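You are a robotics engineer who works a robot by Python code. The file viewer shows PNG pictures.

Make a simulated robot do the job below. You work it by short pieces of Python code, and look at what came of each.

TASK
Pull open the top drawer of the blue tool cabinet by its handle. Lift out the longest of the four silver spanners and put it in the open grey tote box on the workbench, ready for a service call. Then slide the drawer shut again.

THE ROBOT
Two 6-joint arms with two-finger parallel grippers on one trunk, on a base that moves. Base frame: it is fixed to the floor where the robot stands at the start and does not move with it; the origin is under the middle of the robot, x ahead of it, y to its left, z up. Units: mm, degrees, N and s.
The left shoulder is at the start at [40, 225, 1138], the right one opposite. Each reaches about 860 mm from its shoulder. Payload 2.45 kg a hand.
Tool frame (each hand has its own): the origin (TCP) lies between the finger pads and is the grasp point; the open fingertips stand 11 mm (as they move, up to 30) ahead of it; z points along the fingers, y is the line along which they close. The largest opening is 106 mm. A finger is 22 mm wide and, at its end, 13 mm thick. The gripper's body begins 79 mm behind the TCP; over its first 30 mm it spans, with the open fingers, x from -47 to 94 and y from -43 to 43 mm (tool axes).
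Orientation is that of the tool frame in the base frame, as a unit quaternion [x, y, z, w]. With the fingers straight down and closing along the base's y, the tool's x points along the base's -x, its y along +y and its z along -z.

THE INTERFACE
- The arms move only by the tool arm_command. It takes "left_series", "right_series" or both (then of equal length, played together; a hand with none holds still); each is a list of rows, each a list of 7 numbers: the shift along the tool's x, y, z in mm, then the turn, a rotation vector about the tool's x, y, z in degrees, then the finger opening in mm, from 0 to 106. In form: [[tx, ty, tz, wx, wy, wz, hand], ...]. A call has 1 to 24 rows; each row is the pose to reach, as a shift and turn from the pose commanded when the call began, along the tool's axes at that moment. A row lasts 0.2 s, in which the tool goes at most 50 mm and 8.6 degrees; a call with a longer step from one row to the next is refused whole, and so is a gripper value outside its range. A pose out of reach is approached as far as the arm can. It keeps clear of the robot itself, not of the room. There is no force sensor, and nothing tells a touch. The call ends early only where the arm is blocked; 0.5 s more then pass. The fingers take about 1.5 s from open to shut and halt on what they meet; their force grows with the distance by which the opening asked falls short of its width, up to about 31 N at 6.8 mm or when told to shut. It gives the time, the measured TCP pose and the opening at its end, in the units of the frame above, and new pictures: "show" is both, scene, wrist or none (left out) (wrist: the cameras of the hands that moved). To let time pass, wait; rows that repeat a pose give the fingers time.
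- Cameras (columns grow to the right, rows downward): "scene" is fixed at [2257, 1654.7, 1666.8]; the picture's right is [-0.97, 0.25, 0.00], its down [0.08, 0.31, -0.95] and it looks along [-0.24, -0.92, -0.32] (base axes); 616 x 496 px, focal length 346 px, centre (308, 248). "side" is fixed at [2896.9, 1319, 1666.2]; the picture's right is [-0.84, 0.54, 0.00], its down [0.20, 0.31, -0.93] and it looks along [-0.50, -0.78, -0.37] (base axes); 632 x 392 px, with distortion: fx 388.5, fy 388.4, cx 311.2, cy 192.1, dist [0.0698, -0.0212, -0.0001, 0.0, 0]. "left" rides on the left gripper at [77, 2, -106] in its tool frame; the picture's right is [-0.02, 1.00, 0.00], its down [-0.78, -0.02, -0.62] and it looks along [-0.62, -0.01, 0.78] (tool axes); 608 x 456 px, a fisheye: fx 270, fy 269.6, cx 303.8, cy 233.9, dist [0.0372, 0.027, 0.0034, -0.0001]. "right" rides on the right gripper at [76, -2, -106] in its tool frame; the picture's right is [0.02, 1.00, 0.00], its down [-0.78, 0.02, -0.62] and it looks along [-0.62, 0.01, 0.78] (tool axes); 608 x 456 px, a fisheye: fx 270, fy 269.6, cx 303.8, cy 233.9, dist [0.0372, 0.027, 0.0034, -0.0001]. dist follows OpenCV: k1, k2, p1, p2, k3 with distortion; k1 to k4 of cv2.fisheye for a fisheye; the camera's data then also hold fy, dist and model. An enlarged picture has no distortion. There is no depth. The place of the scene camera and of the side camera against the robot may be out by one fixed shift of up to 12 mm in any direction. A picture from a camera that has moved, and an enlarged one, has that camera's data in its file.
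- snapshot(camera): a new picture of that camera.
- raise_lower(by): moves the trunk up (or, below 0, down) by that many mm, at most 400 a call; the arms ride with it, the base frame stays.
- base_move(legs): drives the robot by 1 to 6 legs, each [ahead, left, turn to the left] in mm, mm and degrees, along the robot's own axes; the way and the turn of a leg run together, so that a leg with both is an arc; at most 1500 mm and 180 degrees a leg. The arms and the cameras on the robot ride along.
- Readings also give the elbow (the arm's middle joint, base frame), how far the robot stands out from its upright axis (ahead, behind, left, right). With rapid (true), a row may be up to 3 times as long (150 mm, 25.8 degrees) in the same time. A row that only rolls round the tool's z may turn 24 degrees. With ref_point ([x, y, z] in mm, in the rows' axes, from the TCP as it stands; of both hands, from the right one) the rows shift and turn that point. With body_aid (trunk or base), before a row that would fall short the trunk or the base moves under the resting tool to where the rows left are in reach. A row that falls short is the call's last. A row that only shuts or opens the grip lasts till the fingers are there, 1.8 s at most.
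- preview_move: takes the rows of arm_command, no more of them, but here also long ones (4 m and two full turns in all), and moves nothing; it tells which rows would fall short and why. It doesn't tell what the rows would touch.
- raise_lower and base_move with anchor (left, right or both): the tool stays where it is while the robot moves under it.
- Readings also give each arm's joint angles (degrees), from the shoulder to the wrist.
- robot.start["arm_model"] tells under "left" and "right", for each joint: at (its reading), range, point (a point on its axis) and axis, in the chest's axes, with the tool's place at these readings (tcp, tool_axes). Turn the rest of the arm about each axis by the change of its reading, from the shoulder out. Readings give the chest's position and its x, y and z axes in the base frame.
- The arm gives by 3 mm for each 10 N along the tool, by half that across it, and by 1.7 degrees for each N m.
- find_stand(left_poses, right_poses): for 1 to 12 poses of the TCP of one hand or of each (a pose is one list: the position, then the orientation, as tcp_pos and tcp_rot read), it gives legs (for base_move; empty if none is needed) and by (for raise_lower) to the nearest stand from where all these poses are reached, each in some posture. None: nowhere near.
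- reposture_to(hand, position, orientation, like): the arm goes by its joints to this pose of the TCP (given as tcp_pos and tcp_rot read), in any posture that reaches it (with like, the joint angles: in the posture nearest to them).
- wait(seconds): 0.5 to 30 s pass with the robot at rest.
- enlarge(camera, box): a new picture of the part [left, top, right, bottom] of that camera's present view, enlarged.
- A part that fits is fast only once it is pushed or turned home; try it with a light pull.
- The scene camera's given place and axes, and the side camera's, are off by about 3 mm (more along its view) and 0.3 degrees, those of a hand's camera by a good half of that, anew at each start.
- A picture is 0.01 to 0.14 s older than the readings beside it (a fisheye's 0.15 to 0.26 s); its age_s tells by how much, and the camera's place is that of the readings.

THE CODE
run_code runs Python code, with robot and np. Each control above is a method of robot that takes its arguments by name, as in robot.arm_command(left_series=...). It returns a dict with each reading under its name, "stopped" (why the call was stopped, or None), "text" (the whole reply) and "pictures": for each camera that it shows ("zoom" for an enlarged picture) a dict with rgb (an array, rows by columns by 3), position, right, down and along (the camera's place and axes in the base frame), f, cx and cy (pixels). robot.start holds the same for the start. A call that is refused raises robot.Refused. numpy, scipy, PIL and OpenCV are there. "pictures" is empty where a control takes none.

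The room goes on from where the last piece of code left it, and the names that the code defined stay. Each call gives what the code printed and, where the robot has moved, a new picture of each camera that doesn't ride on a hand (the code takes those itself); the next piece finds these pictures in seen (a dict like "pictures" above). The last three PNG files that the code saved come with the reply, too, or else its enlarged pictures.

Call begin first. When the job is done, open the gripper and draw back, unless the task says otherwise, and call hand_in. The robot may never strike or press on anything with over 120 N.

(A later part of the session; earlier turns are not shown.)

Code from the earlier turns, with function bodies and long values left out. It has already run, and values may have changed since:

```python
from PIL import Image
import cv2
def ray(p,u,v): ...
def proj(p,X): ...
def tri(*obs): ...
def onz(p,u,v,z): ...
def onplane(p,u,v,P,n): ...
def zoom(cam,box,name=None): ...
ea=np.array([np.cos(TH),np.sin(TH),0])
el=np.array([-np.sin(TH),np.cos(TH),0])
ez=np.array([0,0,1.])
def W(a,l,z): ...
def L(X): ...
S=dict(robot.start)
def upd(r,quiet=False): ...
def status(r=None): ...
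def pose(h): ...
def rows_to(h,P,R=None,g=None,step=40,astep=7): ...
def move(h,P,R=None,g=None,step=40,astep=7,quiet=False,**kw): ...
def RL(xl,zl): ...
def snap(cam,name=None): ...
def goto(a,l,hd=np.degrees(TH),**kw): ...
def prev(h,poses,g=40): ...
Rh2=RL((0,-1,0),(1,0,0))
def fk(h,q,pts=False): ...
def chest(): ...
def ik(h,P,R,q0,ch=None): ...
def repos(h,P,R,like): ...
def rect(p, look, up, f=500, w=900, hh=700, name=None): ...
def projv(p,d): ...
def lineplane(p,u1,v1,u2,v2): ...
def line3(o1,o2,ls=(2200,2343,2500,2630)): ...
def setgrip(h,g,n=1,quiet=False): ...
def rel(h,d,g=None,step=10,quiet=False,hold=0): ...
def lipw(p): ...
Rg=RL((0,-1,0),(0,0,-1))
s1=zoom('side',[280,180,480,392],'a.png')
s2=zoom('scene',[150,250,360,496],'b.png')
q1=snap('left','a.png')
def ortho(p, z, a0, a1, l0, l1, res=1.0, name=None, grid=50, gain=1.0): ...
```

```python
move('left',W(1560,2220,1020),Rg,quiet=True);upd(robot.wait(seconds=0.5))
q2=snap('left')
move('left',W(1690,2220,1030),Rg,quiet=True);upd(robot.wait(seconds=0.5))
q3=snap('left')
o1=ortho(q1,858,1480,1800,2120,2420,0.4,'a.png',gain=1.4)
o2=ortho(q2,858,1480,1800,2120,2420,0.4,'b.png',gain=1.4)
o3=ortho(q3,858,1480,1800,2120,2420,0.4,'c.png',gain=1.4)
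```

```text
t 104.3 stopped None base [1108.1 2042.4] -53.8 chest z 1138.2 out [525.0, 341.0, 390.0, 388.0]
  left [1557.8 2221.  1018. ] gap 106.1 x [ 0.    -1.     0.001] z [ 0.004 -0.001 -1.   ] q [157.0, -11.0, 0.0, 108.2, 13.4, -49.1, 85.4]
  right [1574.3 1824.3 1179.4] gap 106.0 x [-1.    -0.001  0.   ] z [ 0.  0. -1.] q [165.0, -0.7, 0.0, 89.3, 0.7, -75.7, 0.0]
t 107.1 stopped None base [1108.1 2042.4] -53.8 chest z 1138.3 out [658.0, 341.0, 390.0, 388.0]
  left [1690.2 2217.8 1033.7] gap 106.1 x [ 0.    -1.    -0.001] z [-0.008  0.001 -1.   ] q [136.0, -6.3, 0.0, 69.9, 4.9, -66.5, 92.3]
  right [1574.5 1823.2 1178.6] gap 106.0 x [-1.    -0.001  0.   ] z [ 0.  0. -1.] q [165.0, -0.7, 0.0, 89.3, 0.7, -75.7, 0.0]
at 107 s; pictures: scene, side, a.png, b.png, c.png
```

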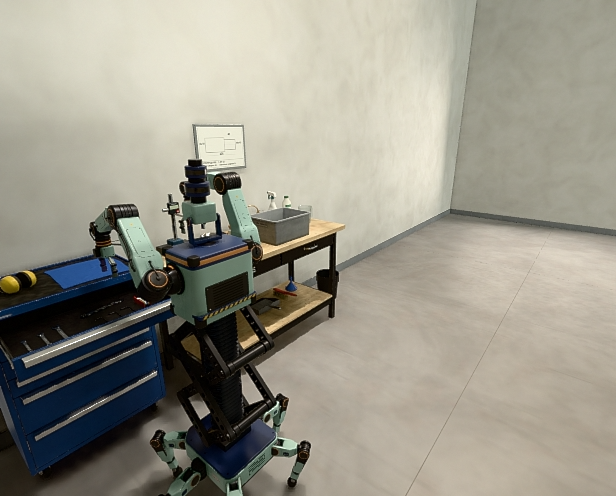

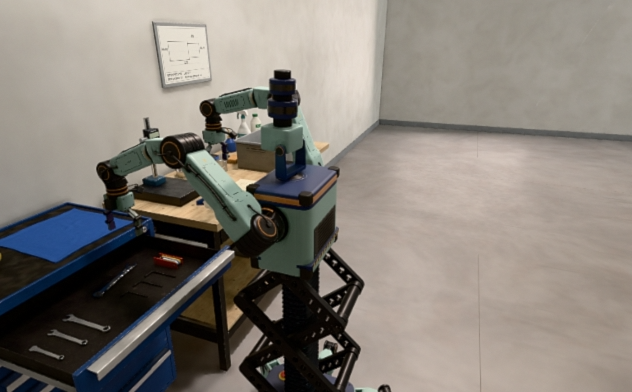

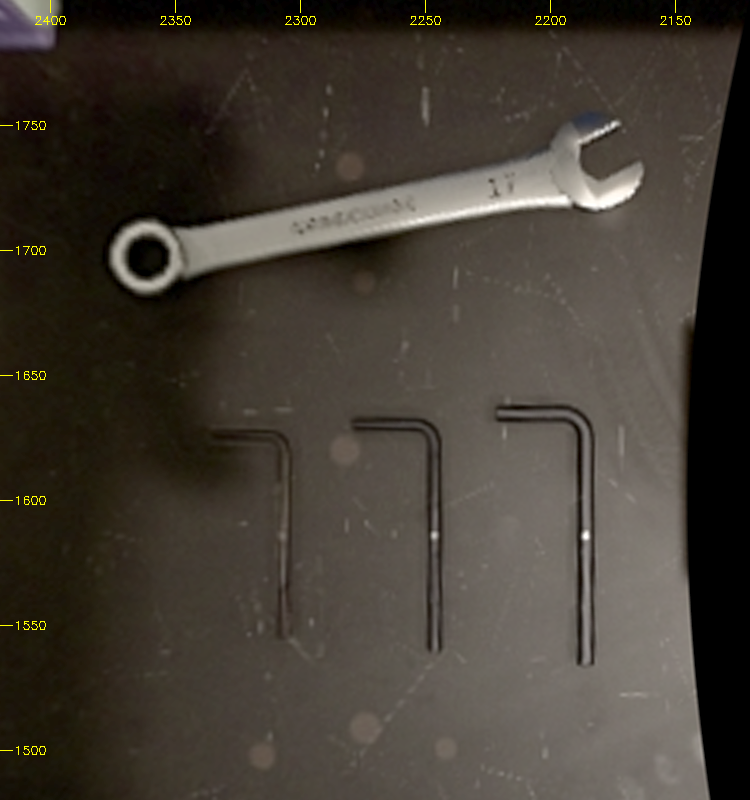

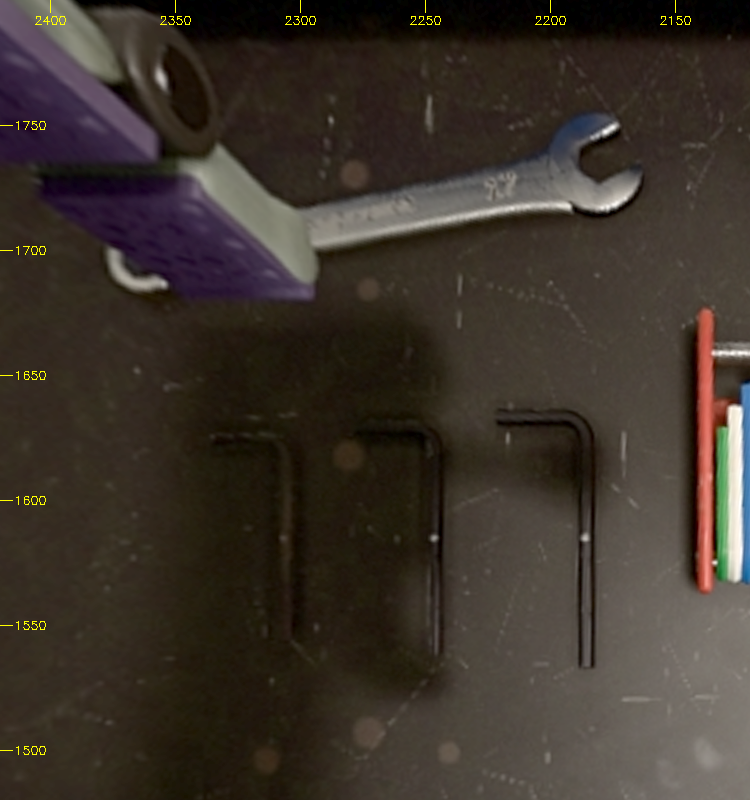

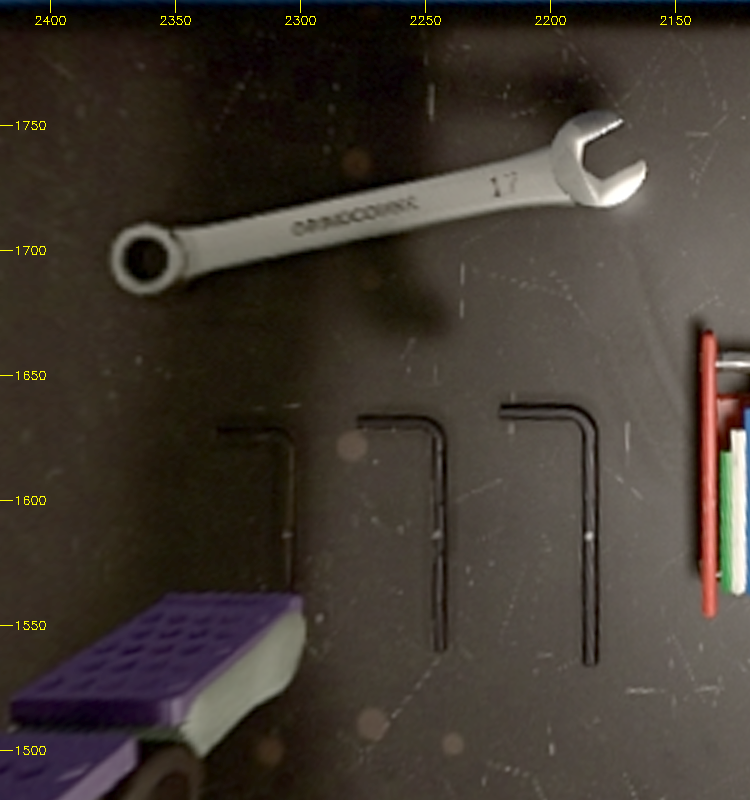

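```python
def op(p,u,v,z=858,a1=1800,l1=2420,res=.4):
    return (p,*proj(p,W(a1-v*res,l1-u*res,z)))
def t3(n,*uvs):
    obs=[op(p,*uv) for p,uv in zip((q1,q2,q3),uvs) if uv is not None];X,e=tri(*obs);print(n,L(X),e)
t3('stain1',(349,166),(354,174),(356,162))
t3('stain2',(344,450),(348,455),(351,445))
t3('stain3',(365,727),(368,732),(372,724))
t3('stain4',(446,749),(448,752),(453,744))
t3('scratch',(425,105),(429,112),(431,100))
t3('17',(502,186),(501,187),(504,184))
t3('jaw tip',(620,123),(620,125),(623,119))
t3('ring',(147,257),None,(147,259))
t3('text end',(414,203),(414,203),(417,202))
print('cab lip',L(onz(q1,140,100,970)),L(onz(q1,130,100,970)))
```

```text
stain1 [1736.7 2282.7  848.4] [0.1, 0.5, 0.4]
stain2 [1620.  2284.3  849.8] [0.1, 0.6, 0.6]
stain3 [1506.5 2275.1  851.6] [0.7, 0.8, 0.9]
stain4 [1498.  2242.2  851.5] [0.2, 0.9, 1.1]
scratch [1762.  2251.4  848.8] [0.3, 0.5, 0.4]
17 [1726.5 2219.5  855.9] [0.3, 0.7, 0.5]
jaw tip [1753.  2171.8  853.7] [0.5, 0.7, 0.6]
ring [1696.7 2360.5  859.2] [0.3, 0.3]
text end [1719.3 2254.4  856.7] [0.2, 0.5, 0.7]
cab lip [1768.3 2230.   970. ] [1778.9 2228.2  970. ]
at 107 s; pictures: none, as the robot has not moved
```

```python
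ang=np.radians(12.3)
Rs=RL((np.sin(ang),-np.cos(ang),0),(0,0,-1))
GA,GL=1714.7,2272
setgrip('left',42,2,True)
move('left',W(GA-5,GL,1020),Rs,quiet=True)
move('left',W(GA-5,GL,970),Rs,step=15,quiet=True)
move('left',W(GA,GL,930),Rs,step=10,quiet=True);upd(robot.wait(seconds=0.5))
q4=snap('left','a.png')
o4=ortho(q4,856,1620,1800,2150,2400,0.3,'b.png',gain=1.4,grid=20)
zoom('side',[70,190,190,310],'c.png');
```

```text
t 113.5 stopped None base [1108.1 2042.4] -53.8 chest z 1138.6 out [650.0, 341.0, 390.0, 388.0]
  left [1714.7 2273.2  929.3] gap 41.9 x [ 0.222 -0.975  0.004] z [-0.001 -0.004 -1.   ] q [123.8, 0.5, 0.0, 67.2, -0.2, -56.6, 102.3]
  right [1574.4 1822.  1179.3] gap 106.0 x [-1.    -0.001  0.   ] z [ 0.  0. -1.] q [165.0, -0.7, 0.0, 89.3, 0.7, -75.7, 0.0]
at 114 s; pictures: scene, side, a.png, b.png, c.png
```

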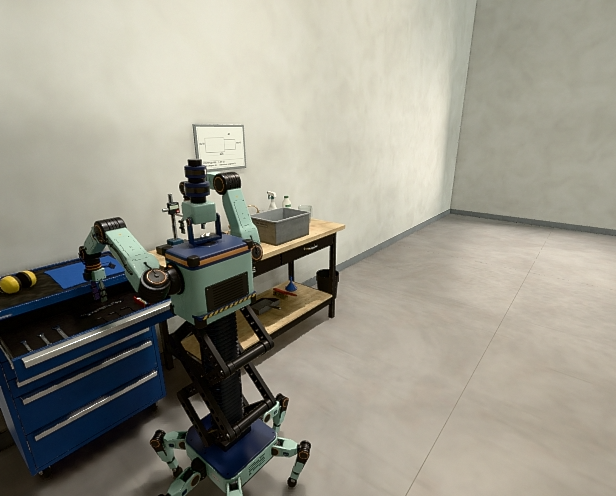

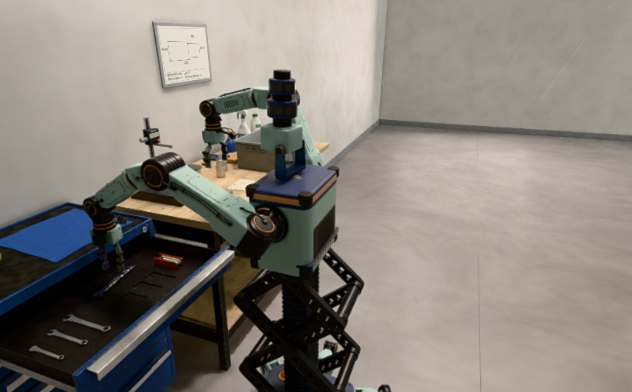

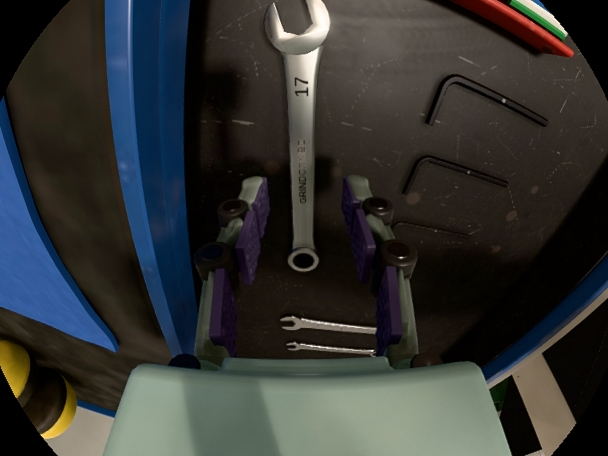

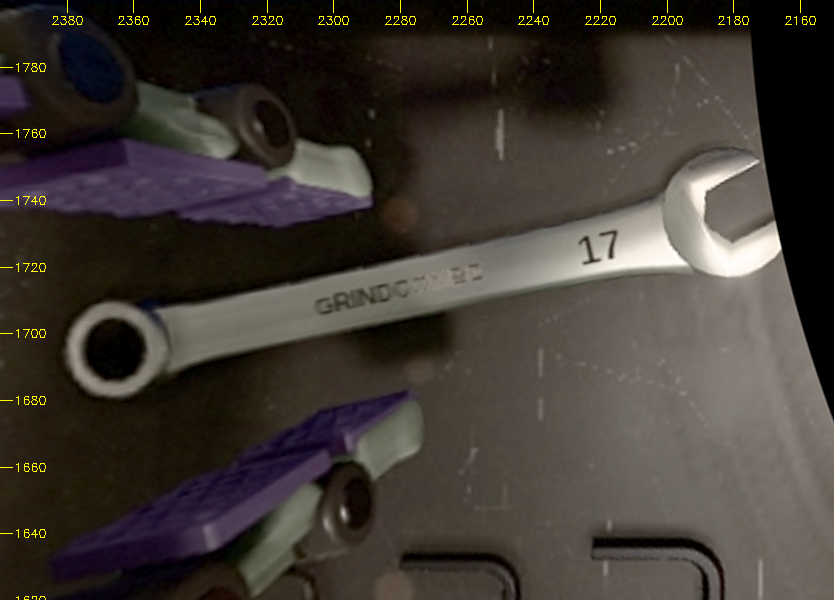

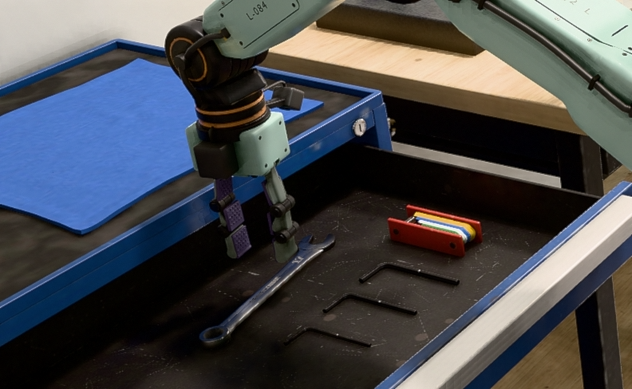

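```python
rel('left',(0.5,0,-35),step=7,hold=1)
z=L(S['left_tcp_pos'])[2]
rel('left',(0,0,881-z),step=3,hold=2)
q5=snap('left','a.png')
zoom('side',[80,230,160,310],'b.png');
```

```text
t 115.4 stopped None base [1108.1 2042.4] -53.8 chest z 1138.6 out [651.0, 341.0, 390.0, 388.0]
  left [1715.4 2272.4  894.5] gap 41.9 x [ 0.222 -0.975  0.004] z [-0.001 -0.004 -1.   ] q [119.9, 0.5, 0.0, 66.5, -0.1, -53.3, 102.3]
  right [1574.1 1822.  1179.5] gap 106.0 x [-1.    -0.001  0.   ] z [ 0.  0. -1.] q [165.0, -0.7, 0.0, 89.3, 0.7, -75.7, 0.0]
t 116.8 stopped None base [1108.1 2042.4] -53.8 chest z 1137.3 out [651.0, 341.0, 390.0, 388.0]
  left [1713.8 2272.   881.8] gap 41.9 x [ 0.222 -0.975  0.003] z [ 0.002 -0.002 -1.   ] q [118.5, 0.4, 0.0, 66.2, -0.1, -52.3, 102.4]
  right [1573.1 1823.1 1179.4] gap 106.0 x [-1.    -0.001  0.   ] z [ 0.  0. -1.] q [165.0, -0.7, 0.0, 89.3, 0.7, -75.7, 0.0]
at 117 s; pictures: scene, side, a.png, b.png
```

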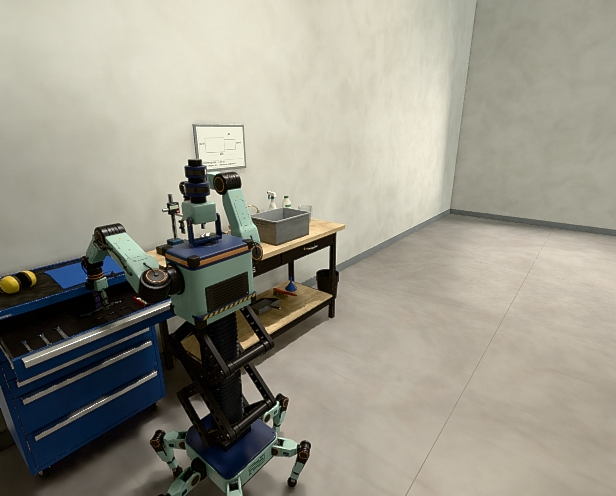

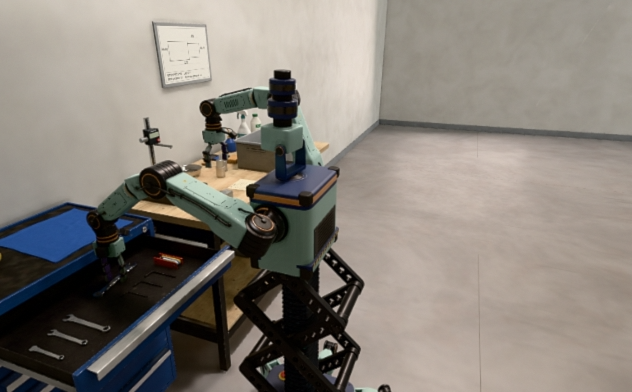

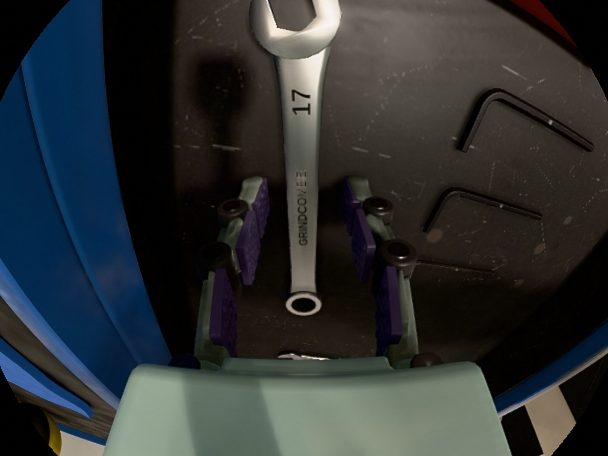

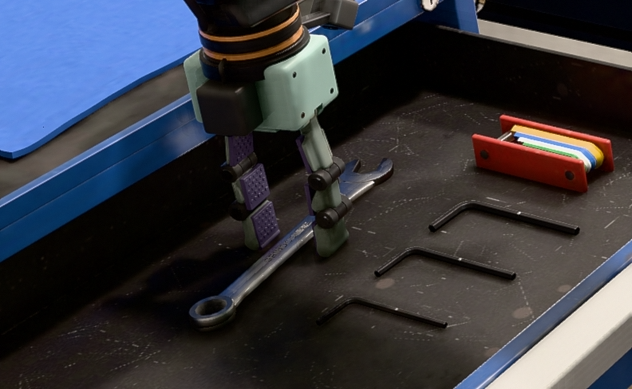

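```python
rel('left',(1.5,0,-1.2),quiet=True)
setgrip('left',24,1,True)
setgrip('left',0,3)
rel('left',(0,0,25),step=5,hold=1)
q6=snap('left','a.png')
zoom('side',[80,230,160,310],'b.png');
```

```text
t 119.3 stopped None base [1108.1 2042.4] -53.8 chest z 1137.3 out [652.0, 341.0, 390.0, 388.0]
  left [1716.6 2271.1  882.5] gap 18.1 x [ 0.219 -0.976  0.001] z [-0.002 -0.002 -1.   ] q [118.2, 0.3, 0.0, 65.6, -0.2, -52.6, 102.4]
  right [1572.9 1822.6 1179.4] gap 106.0 x [-1.    -0.001  0.   ] z [ 0.  0. -1.] q [165.0, -0.7, 0.0, 89.3, 0.7, -75.7, 0.0]
t 121.1 stopped None base [1108.1 2042.4] -53.8 chest z 1138.2 out [654.0, 341.0, 390.0, 388.0]
  left [1717.3 2271.3  901.3] gap 18.1 x [ 0.222 -0.975 -0.003] z [-0.002  0.002 -1.   ] q [120.5, 0.3, 0.0, 66.0, -0.2, -54.5, 102.6]
  right [1574.4 1823.7 1179.3] gap 106.0 x [-1.    -0.001  0.   ] z [ 0.  0. -1.] q [165.0, -0.7, 0.0, 89.3, 0.7, -75.7, 0.0]
at 121 s; pictures: scene, side, a.png, b.png
```

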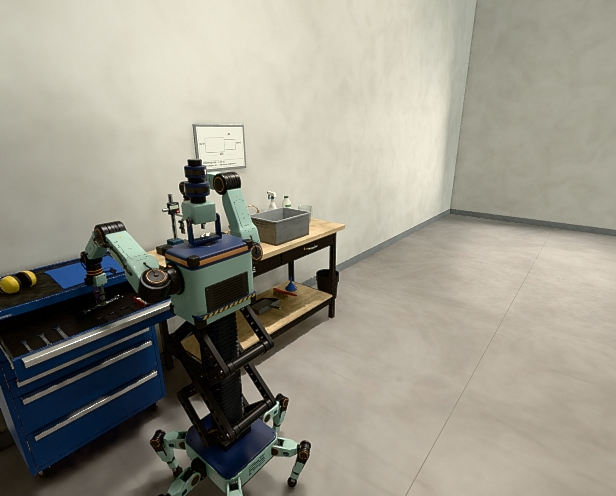

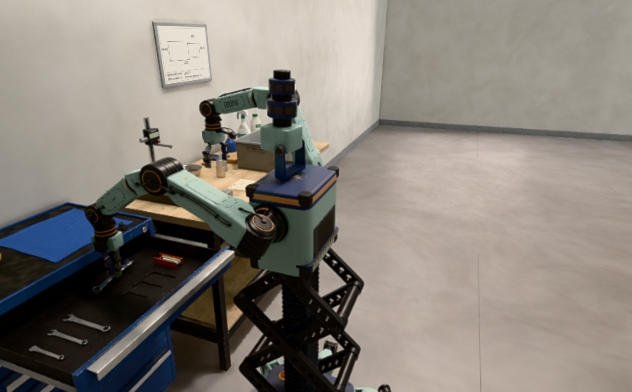

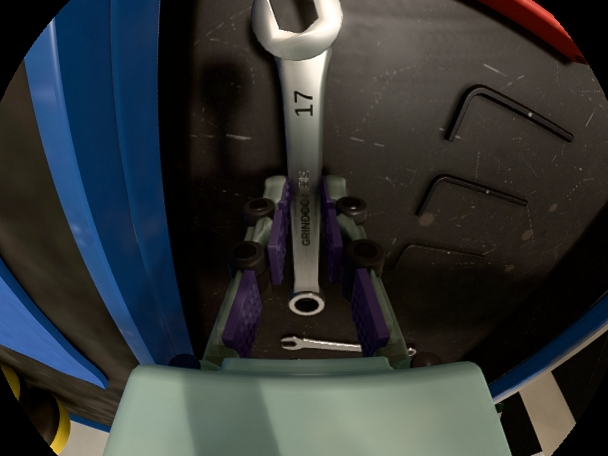

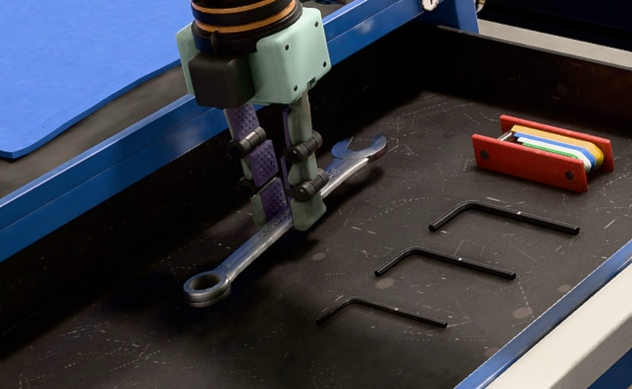

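```python
rel('left',(-35,0,30),step=10,quiet=True)
move('left',W(1660,2268,1030),Rs,step=15,quiet=True)
move('left',W(1600,2267,1150),Rg,step=20,astep=3)
upd(robot.raise_lower(by=60))
q7=snap('left','a.png')
if S['left_finger_gap']>15:
    goto(1030,2040,hd=S['robot x, y, heading'][2])
    goto(1030,755,hd=S['robot x, y, heading'][2])
q8=snap('left','b.png')
```

```text
t 126.8 stopped None base [1108.1 2042.4] -53.8 chest z 1138.0 out [533.0, 341.0, 390.0, 388.0]
  left [1601.2 2266.1 1151.9] gap 18.1 x [-0.006 -1.     0.002] z [ 0.006 -0.002 -1.   ] q [159.5, -0.3, 0.0, 86.3, 0.4, -72.9, 89.5]
  right [1573.9 1824.  1180.1] gap 106.0 x [-1.    -0.001  0.   ] z [ 0.  0. -1.] q [165.0, -0.7, 0.0, 89.3, 0.7, -75.7, 0.0]
t 128.3 stopped None base [1108.1 2042.4] -53.8 chest z 1198.6 out [533.0, 341.0, 390.0, 388.0]
  left [1600.9 2265.1 1211.1] gap 18.1 x [-0.006 -1.     0.001] z [ 0.004 -0.001 -1.   ] q [159.4, -0.4, 0.0, 86.3, 0.5, -72.8, 89.5]
  right [1574.1 1824.3 1236.8] gap 106.0 x [-1.    -0.001  0.   ] z [ 0.  0. -1.] q [164.9, -0.8, 0.0, 89.3, 0.8, -75.7, 0.0]
t 130.8 stopped None base [1030.5 2039.1] -53.7 chest z 1197.0 out [533.0, 337.0, 389.0, 390.0]
  left [1523.  2265.1 1211.7] gap 18.1 x [-0.004 -1.    -0.001] z [ 0.003  0.001 -1.   ] q [159.3, -0.4, 0.0, 86.1, 0.4, -73.0, 89.5]
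  right [1496.3 1821.1 1235.8] gap 106.0 x [-1.    -0.003  0.   ] z [ 0.  0. -1.] q [165.0, -0.8, 0.0, 89.2, 0.8, -75.8, 0.0]
t 148.4 stopped None base [1024.6  741.8] -53.8 chest z 1196.7 out [535.0, 335.0, 388.0, 389.0]
  left [1522.7  966.3 1210.5] gap 18.1 x [-0.008 -1.     0.002] z [-0.001 -0.002 -1.   ] q [159.3, -0.4, 0.0, 86.1, 0.5, -73.0, 89.5]
  right [1494.7  524.5 1237.8] gap 106.0 x [-1.     0.002  0.001] z [-0.001  0.002 -1.   ] q [165.0, -0.8, 0.0, 89.3, 0.8, -75.8, 0.0]
at 148 s; pictures: scene, side, a.png, b.png
```

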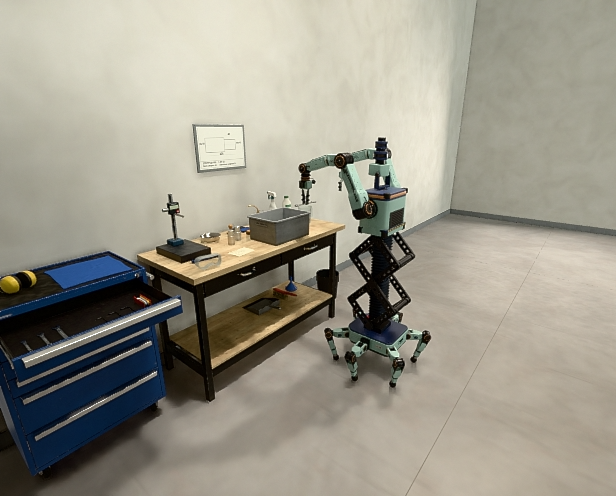

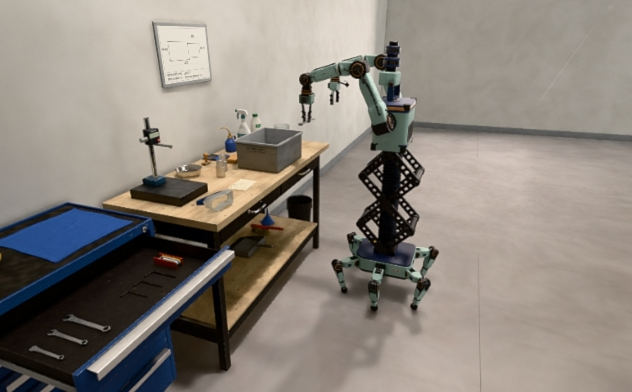

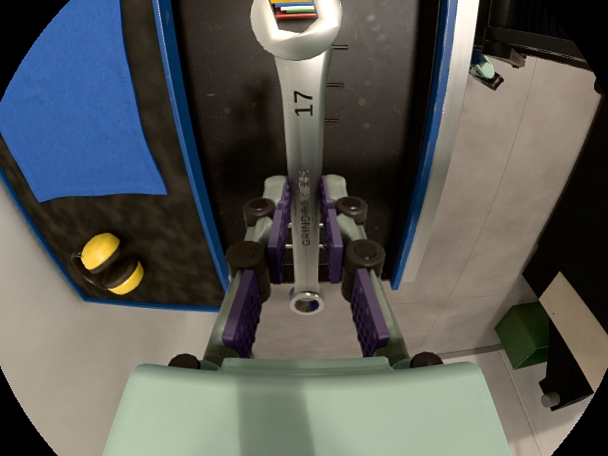

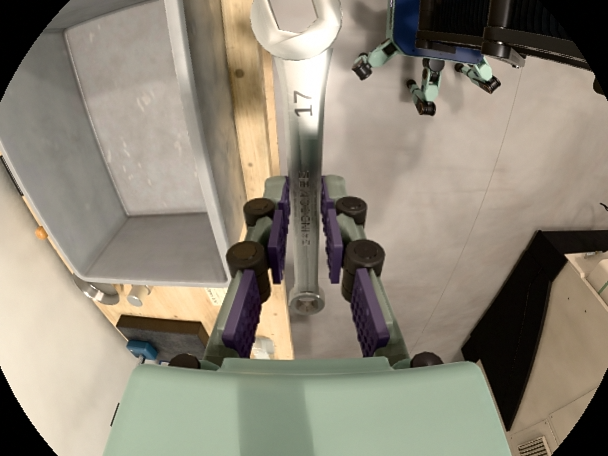

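```python
goto(1185,750,hd=S['robot x, y, heading'][2])
move('left',W(1755,975,1190),Rg,step=15)
q9=snap('left','a.png')
ortho(q8,915,1550,1980,720,1250,0.6,'b.png')
ortho(q9,915,1550,1980,720,1250,0.6,'c.png');
```

```text
t 152.0 stopped None base [1185.7  751.7] -53.8 chest z 1195.6 out [534.0, 339.0, 390.0, 390.0]
  left [1681.2  976.6 1210.4] gap 18.1 x [-0.004 -1.     0.003] z [ 0.001 -0.003 -1.   ] q [159.4, -0.4, 0.0, 86.2, 0.5, -73.0, 89.5]
  right [1654.4  533.6 1238.3] gap 106.0 x [-1.    -0.001  0.001] z [-0.001 -0.003 -1.   ] q [165.1, -0.8, 0.0, 89.3, 0.8, -75.8, 0.0]
t 154.0 stopped None base [1186.   751.7] -53.8 chest z 1197.2 out [606.0, 339.0, 390.0, 390.0]
  left [1753.6  971.4 1190.9] gap 18.1 x [-0.004 -1.     0.001] z [ 0.004 -0.001 -1.   ] q [144.8, -0.5, 0.0, 67.1, 0.5, -77.6, 89.7]
  right [1653.3  531.9 1237.5] gap 106.0 x [-1.    -0.001  0.   ] z [ 0.  0. -1.] q [165.1, -0.8, 0.0, 89.4, 0.8, -75.7, 0.0]
at 154 s; pictures: scene, side, a.png, b.png, c.png
```

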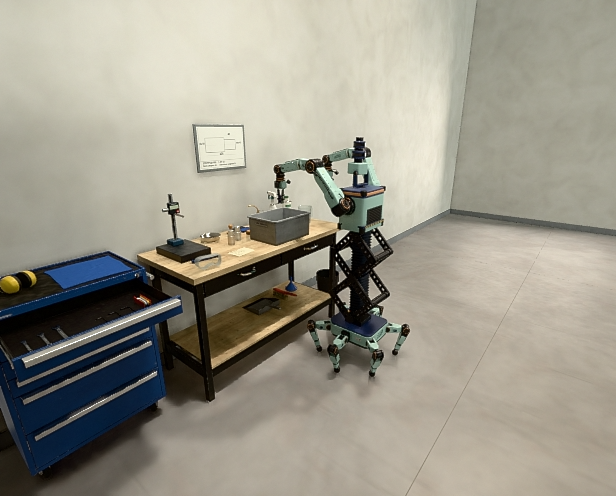

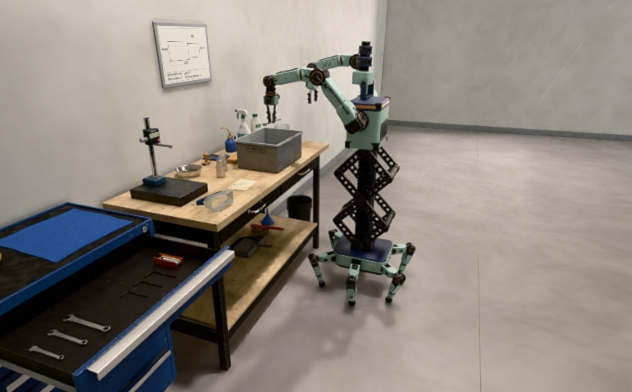

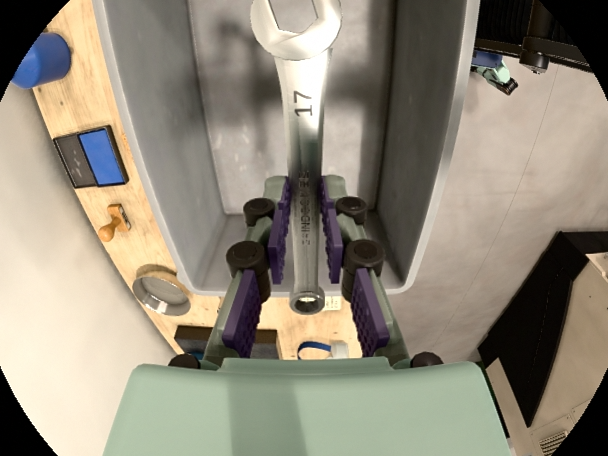

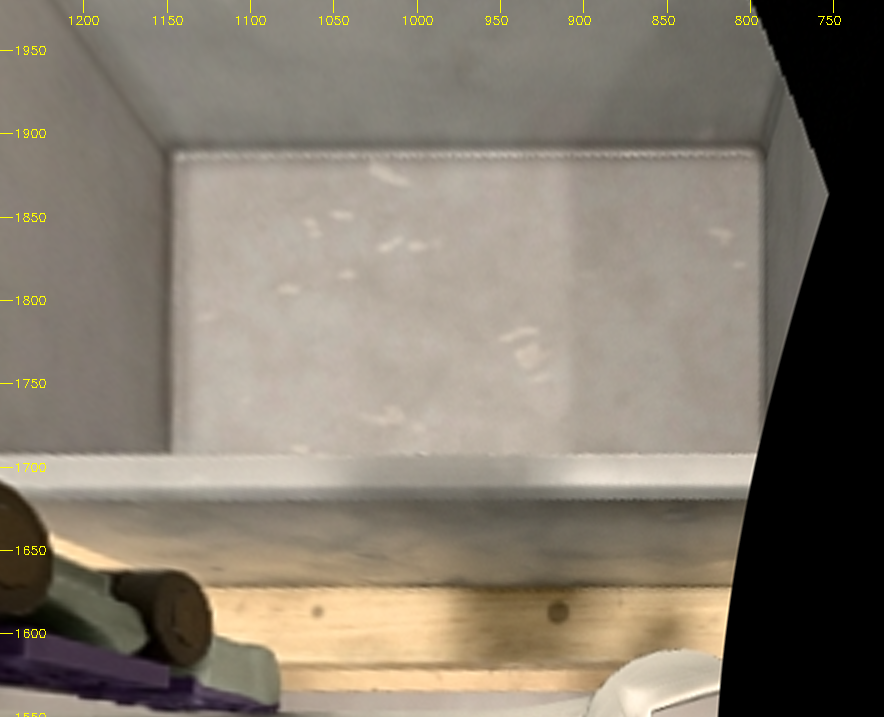

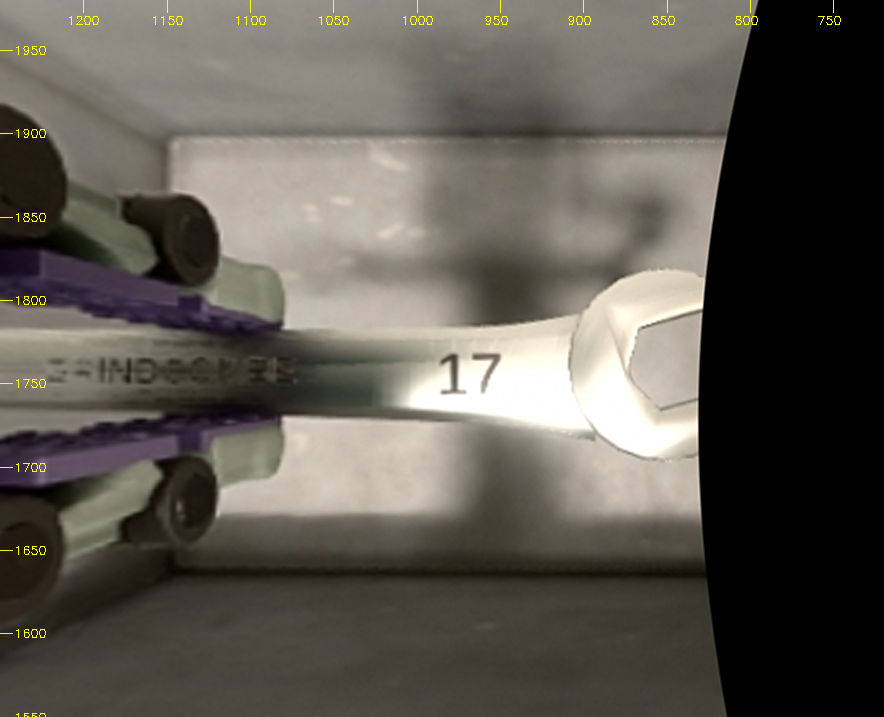

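```python
def op2(p,u,v): return op(p,u,v,915,1980,1250,.6)
for n,u1,u2 in [('m1',(342,215),(341,201)),('m2',(388,173),(386,157)),('m3',(390,245),(391,231)),('m4',(313,229),(311,214))]:
    X,e=tri(op2(q8,*u1),op2(q9,*u2));print(n,L(X),e)
move('left',W(1762,968,1010),Rg,step=15);upd(robot.wait(seconds=0.5),True)
q10=snap('left','a.png')
ortho(q10,915,1550,1980,720,1250,0.6,'b.png');
zoom('scene',[230,160,350,260],'c.png');
```

```text
m1 [1863.8 1051.1  899.6] [0.3, 0.3]
m2 [1892.  1023.5  897.4] [0.6, 0.6]
m3 [1845.1 1020.6  899.3] [0.3, 0.3]
m4 [1855.8 1069.9  898.8] [0.6, 0.6]
t 157.2 stopped None base [1186.   751.7] -53.8 chest z 1197.2 out [618.0, 339.0, 390.0, 390.0]
  left [1762.7  970.2 1010.7] gap 18.1 x [ 0.005 -1.     0.001] z [ 0.002 -0.001 -1.   ] q [131.4, -1.0, 0.0, 77.7, 0.9, -53.7, 90.3]
  right [1653.2  532.  1237.6] gap 106.0 x [-1.    -0.001  0.   ] z [ 0.  0. -1.] q [165.1, -0.8, 0.0, 89.4, 0.8, -75.8, 0.0]
at 158 s; pictures: scene, side, a.png, b.png, c.png
```

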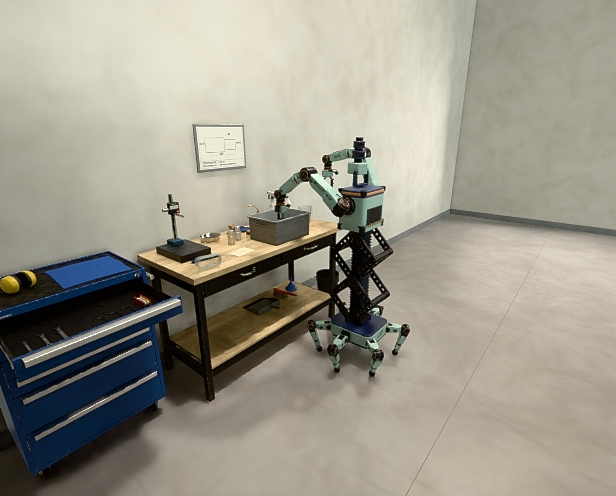

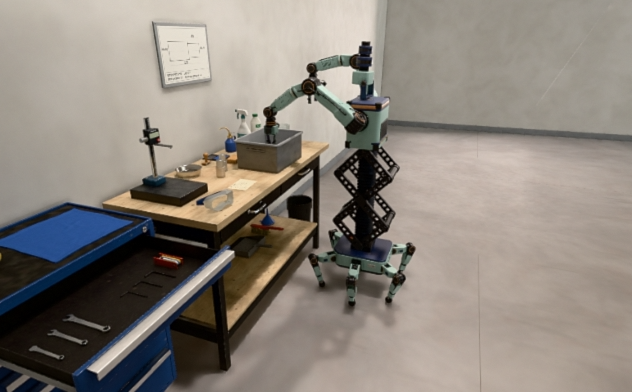

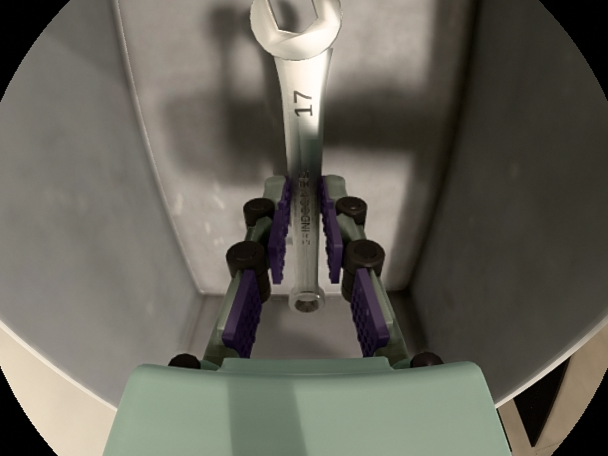

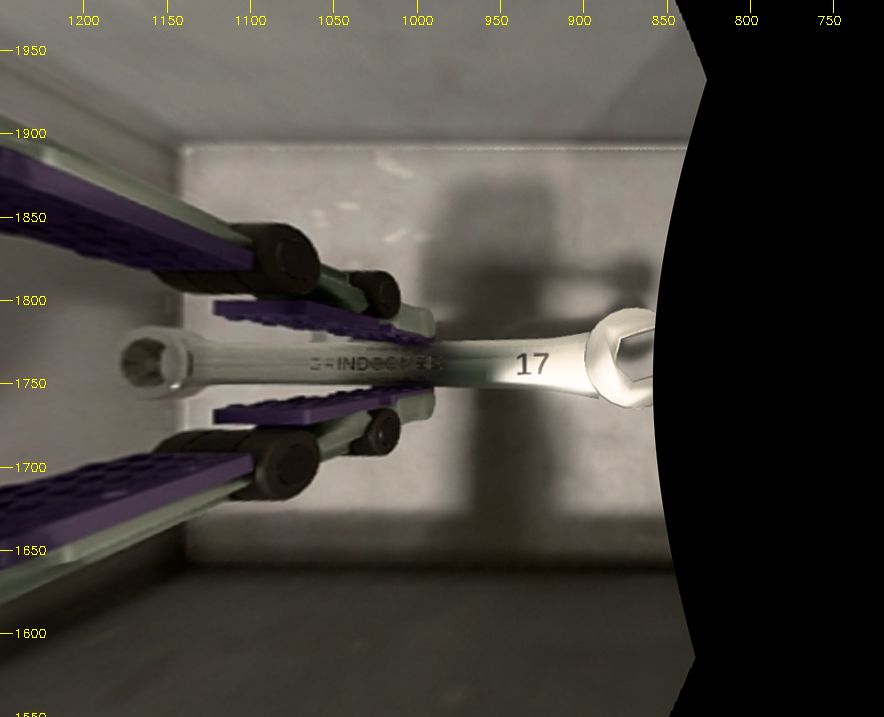

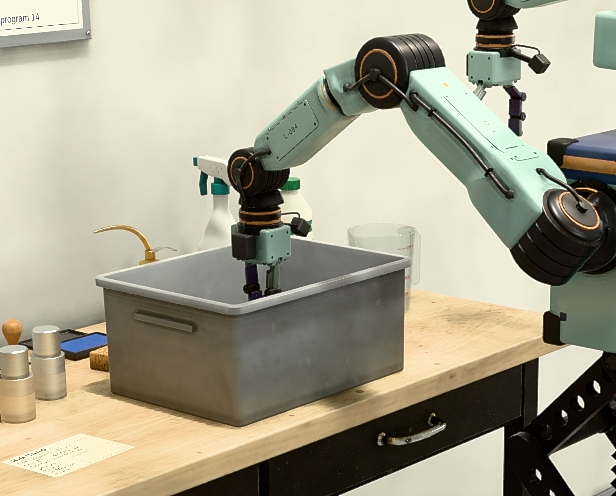

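```python
for n,u1,u2,u3 in [('m1',(342,215),(341,201),(349,206)),('m2',(388,173),(386,157),(394,167)),('m3',(390,245),(391,231),(396,235)),('m4',(313,229),(311,214),(321,219))]:
    X,e=tri(op2(q8,*u1),op2(q9,*u2),op2(q10,*u3));print(n,L(X),e,L(tri(op2(q9,*u2),op2(q10,*u3))[0]))
move('left',W(1762,968,948),Rg,step=10);upd(robot.wait(seconds=0.5),True)
q11=snap('left','a.png')
ortho(q11,903,1600,1930,820,1200,0.45,'b.png');
ortho(q9,903,1600,1930,820,1200,0.45,'c.png');
```

```text
m1 [1863.3 1051.   900.5] [0.5, 0.3, 0.3] [1863.3 1051.   900.8]
m2 [1890.7 1023.3  898.5] [0.8, 0.9, 1.1] [1892.4 1025.3  894.9]
m3 [1844.7 1020.6  900.4] [0.3, 0.6, 0.5] [1843.9 1019.2  903.4]
m4 [1855.4 1069.6  899.7] [0.8, 0.5, 0.3] [1855.7 1070.5  899.1]
t 159.8 stopped None base [1186.   751.7] -53.8 chest z 1197.2 out [619.0, 339.0, 390.0, 390.0]
  left [1761.   967.5  948.4] gap 18.1 x [-0.004 -1.    -0.003] z [-0.003  0.003 -1.   ] q [124.7, -1.4, 0.0, 77.7, 0.8, -47.2, 90.3]
  right [1653.   532.  1237.7] gap 106.0 x [-1.    -0.001  0.   ] z [ 0.  0. -1.] q [165.1, -0.8, 0.0, 89.4, 0.8, -75.7, 0.0]
at 160 s; pictures: scene, side, a.png, b.png, c.png
```

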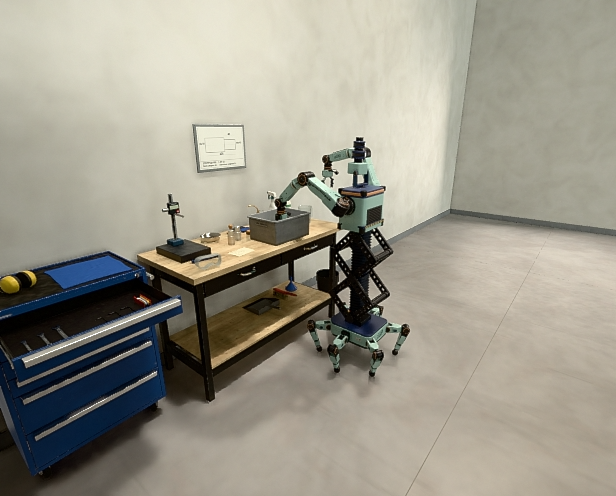

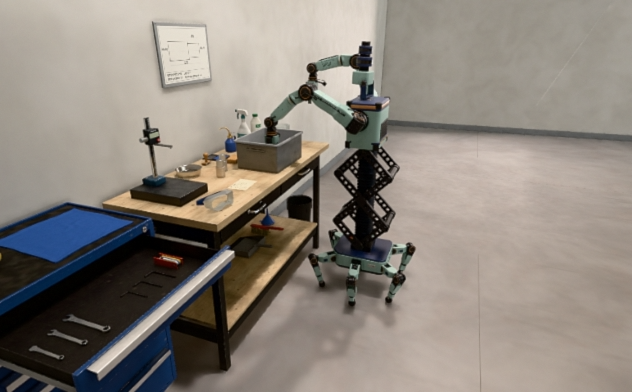

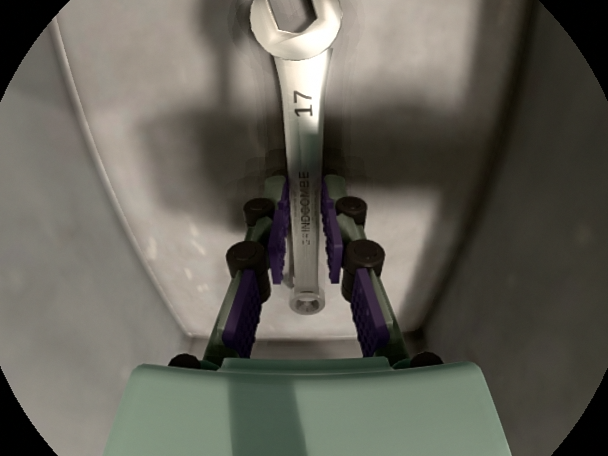

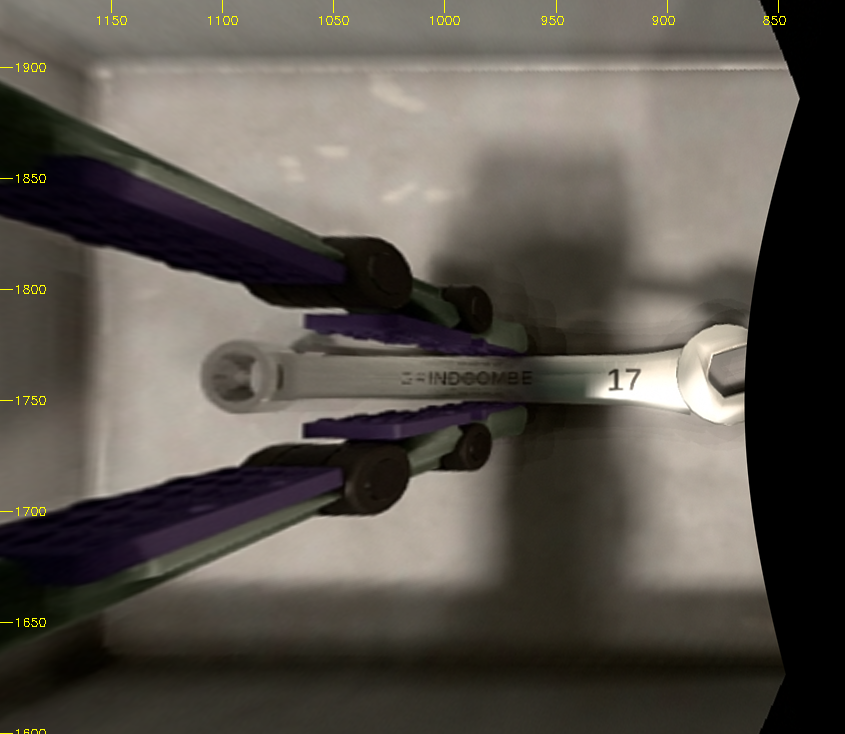

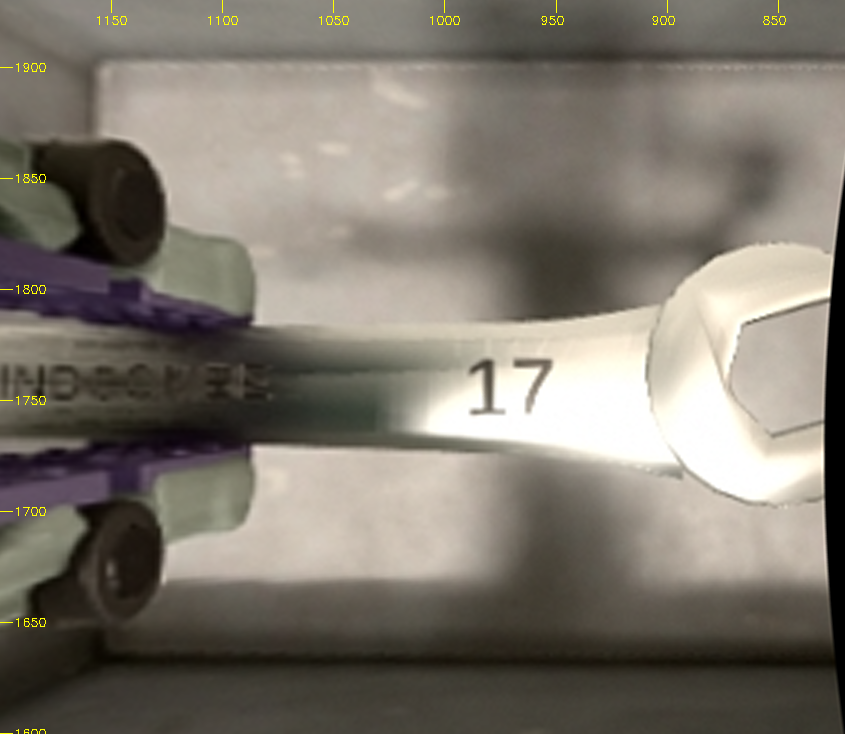

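```python
rel('left',(0,0,-11),step=3,hold=1)
z=L(S['left_tcp_pos'])[2]
rel('left',(0,0,max(-5,933.5-z)),step=2,hold=2)
q12=snap('left','a.png')
setgrip('left',24,2,True)
setgrip('left',45,2,True)
rel('left',(0,0,60),step=12)
q13=snap('left','b.png')
move('left',W(1755,975,1190),Rg,step=25)
q14=snap('left','c.png')
```

```text
t 161.6 stopped None base [1186.   751.7] -53.8 chest z 1197.2 out [620.0, 339.0, 390.0, 390.0]
  left [1761.3  967.5  935.6] gap 18.1 x [-0.004 -1.    -0.006] z [-0.004  0.006 -1.   ] q [123.4, -1.5, 0.0, 77.3, 0.8, -46.2, 90.4]
  right [1653.3  532.  1237.5] gap 106.0 x [-1.    -0.001  0.   ] z [ 0.  0. -1.] q [165.1, -0.8, 0.0, 89.4, 0.8, -75.7, 0.0]
t 162.5 stopped None base [1186.   751.7] -53.8 chest z 1197.2 out [619.0, 339.0, 390.0, 390.0]
  left [1760.5  967.   934.3] gap 18.1 x [-0.004 -1.    -0.006] z [-0.004  0.006 -1.   ] q [123.2, -1.5, 0.0, 77.4, 0.8, -45.9, 90.4]
  right [1653.2  532.  1237.5] gap 106.0 x [-1.    -0.001  0.   ] z [ 0.  0. -1.] q [165.1, -0.8, 0.0, 89.4, 0.8, -75.7, 0.0]
t 166.0 stopped None base [1186.   751.7] -53.8 chest z 1197.2 out [618.0, 339.0, 390.0, 390.0]
  left [1760.4  967.3  994.3] gap 45.2 x [-0.004 -1.    -0.005] z [-0.003  0.005 -1.   ] q [129.8, -1.5, 0.0, 77.9, 0.9, -52.0, 90.3]
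  right [1653.1  531.9 1237.5] gap 106.0 x [-1.    -0.001  0.   ] z [ 0.  0. -1.] q [165.1, -0.8, 0.0, 89.4, 0.8, -75.7, 0.0]
t 168.2 stopped None base [1186.   751.7] -53.8 chest z 1197.2 out [611.0, 339.0, 390.0, 390.0]
  left [1755.   976.4 1188.5] gap 45.2 x [ 0.003 -1.     0.006] z [ 0.    -0.006 -1.   ] q [144.3, 0.1, 0.0, 66.4, 0.3, -77.9, 90.0]
  right [1652.9  532.2 1237.7] gap 106.0 x [-1.    -0.001  0.   ] z [ 0.  0. -1.] q [165.1, -0.8, 0.0, 89.4, 0.8, -75.7, 0.0]
at 168 s; pictures: scene, side, a.png, b.png, c.png
```

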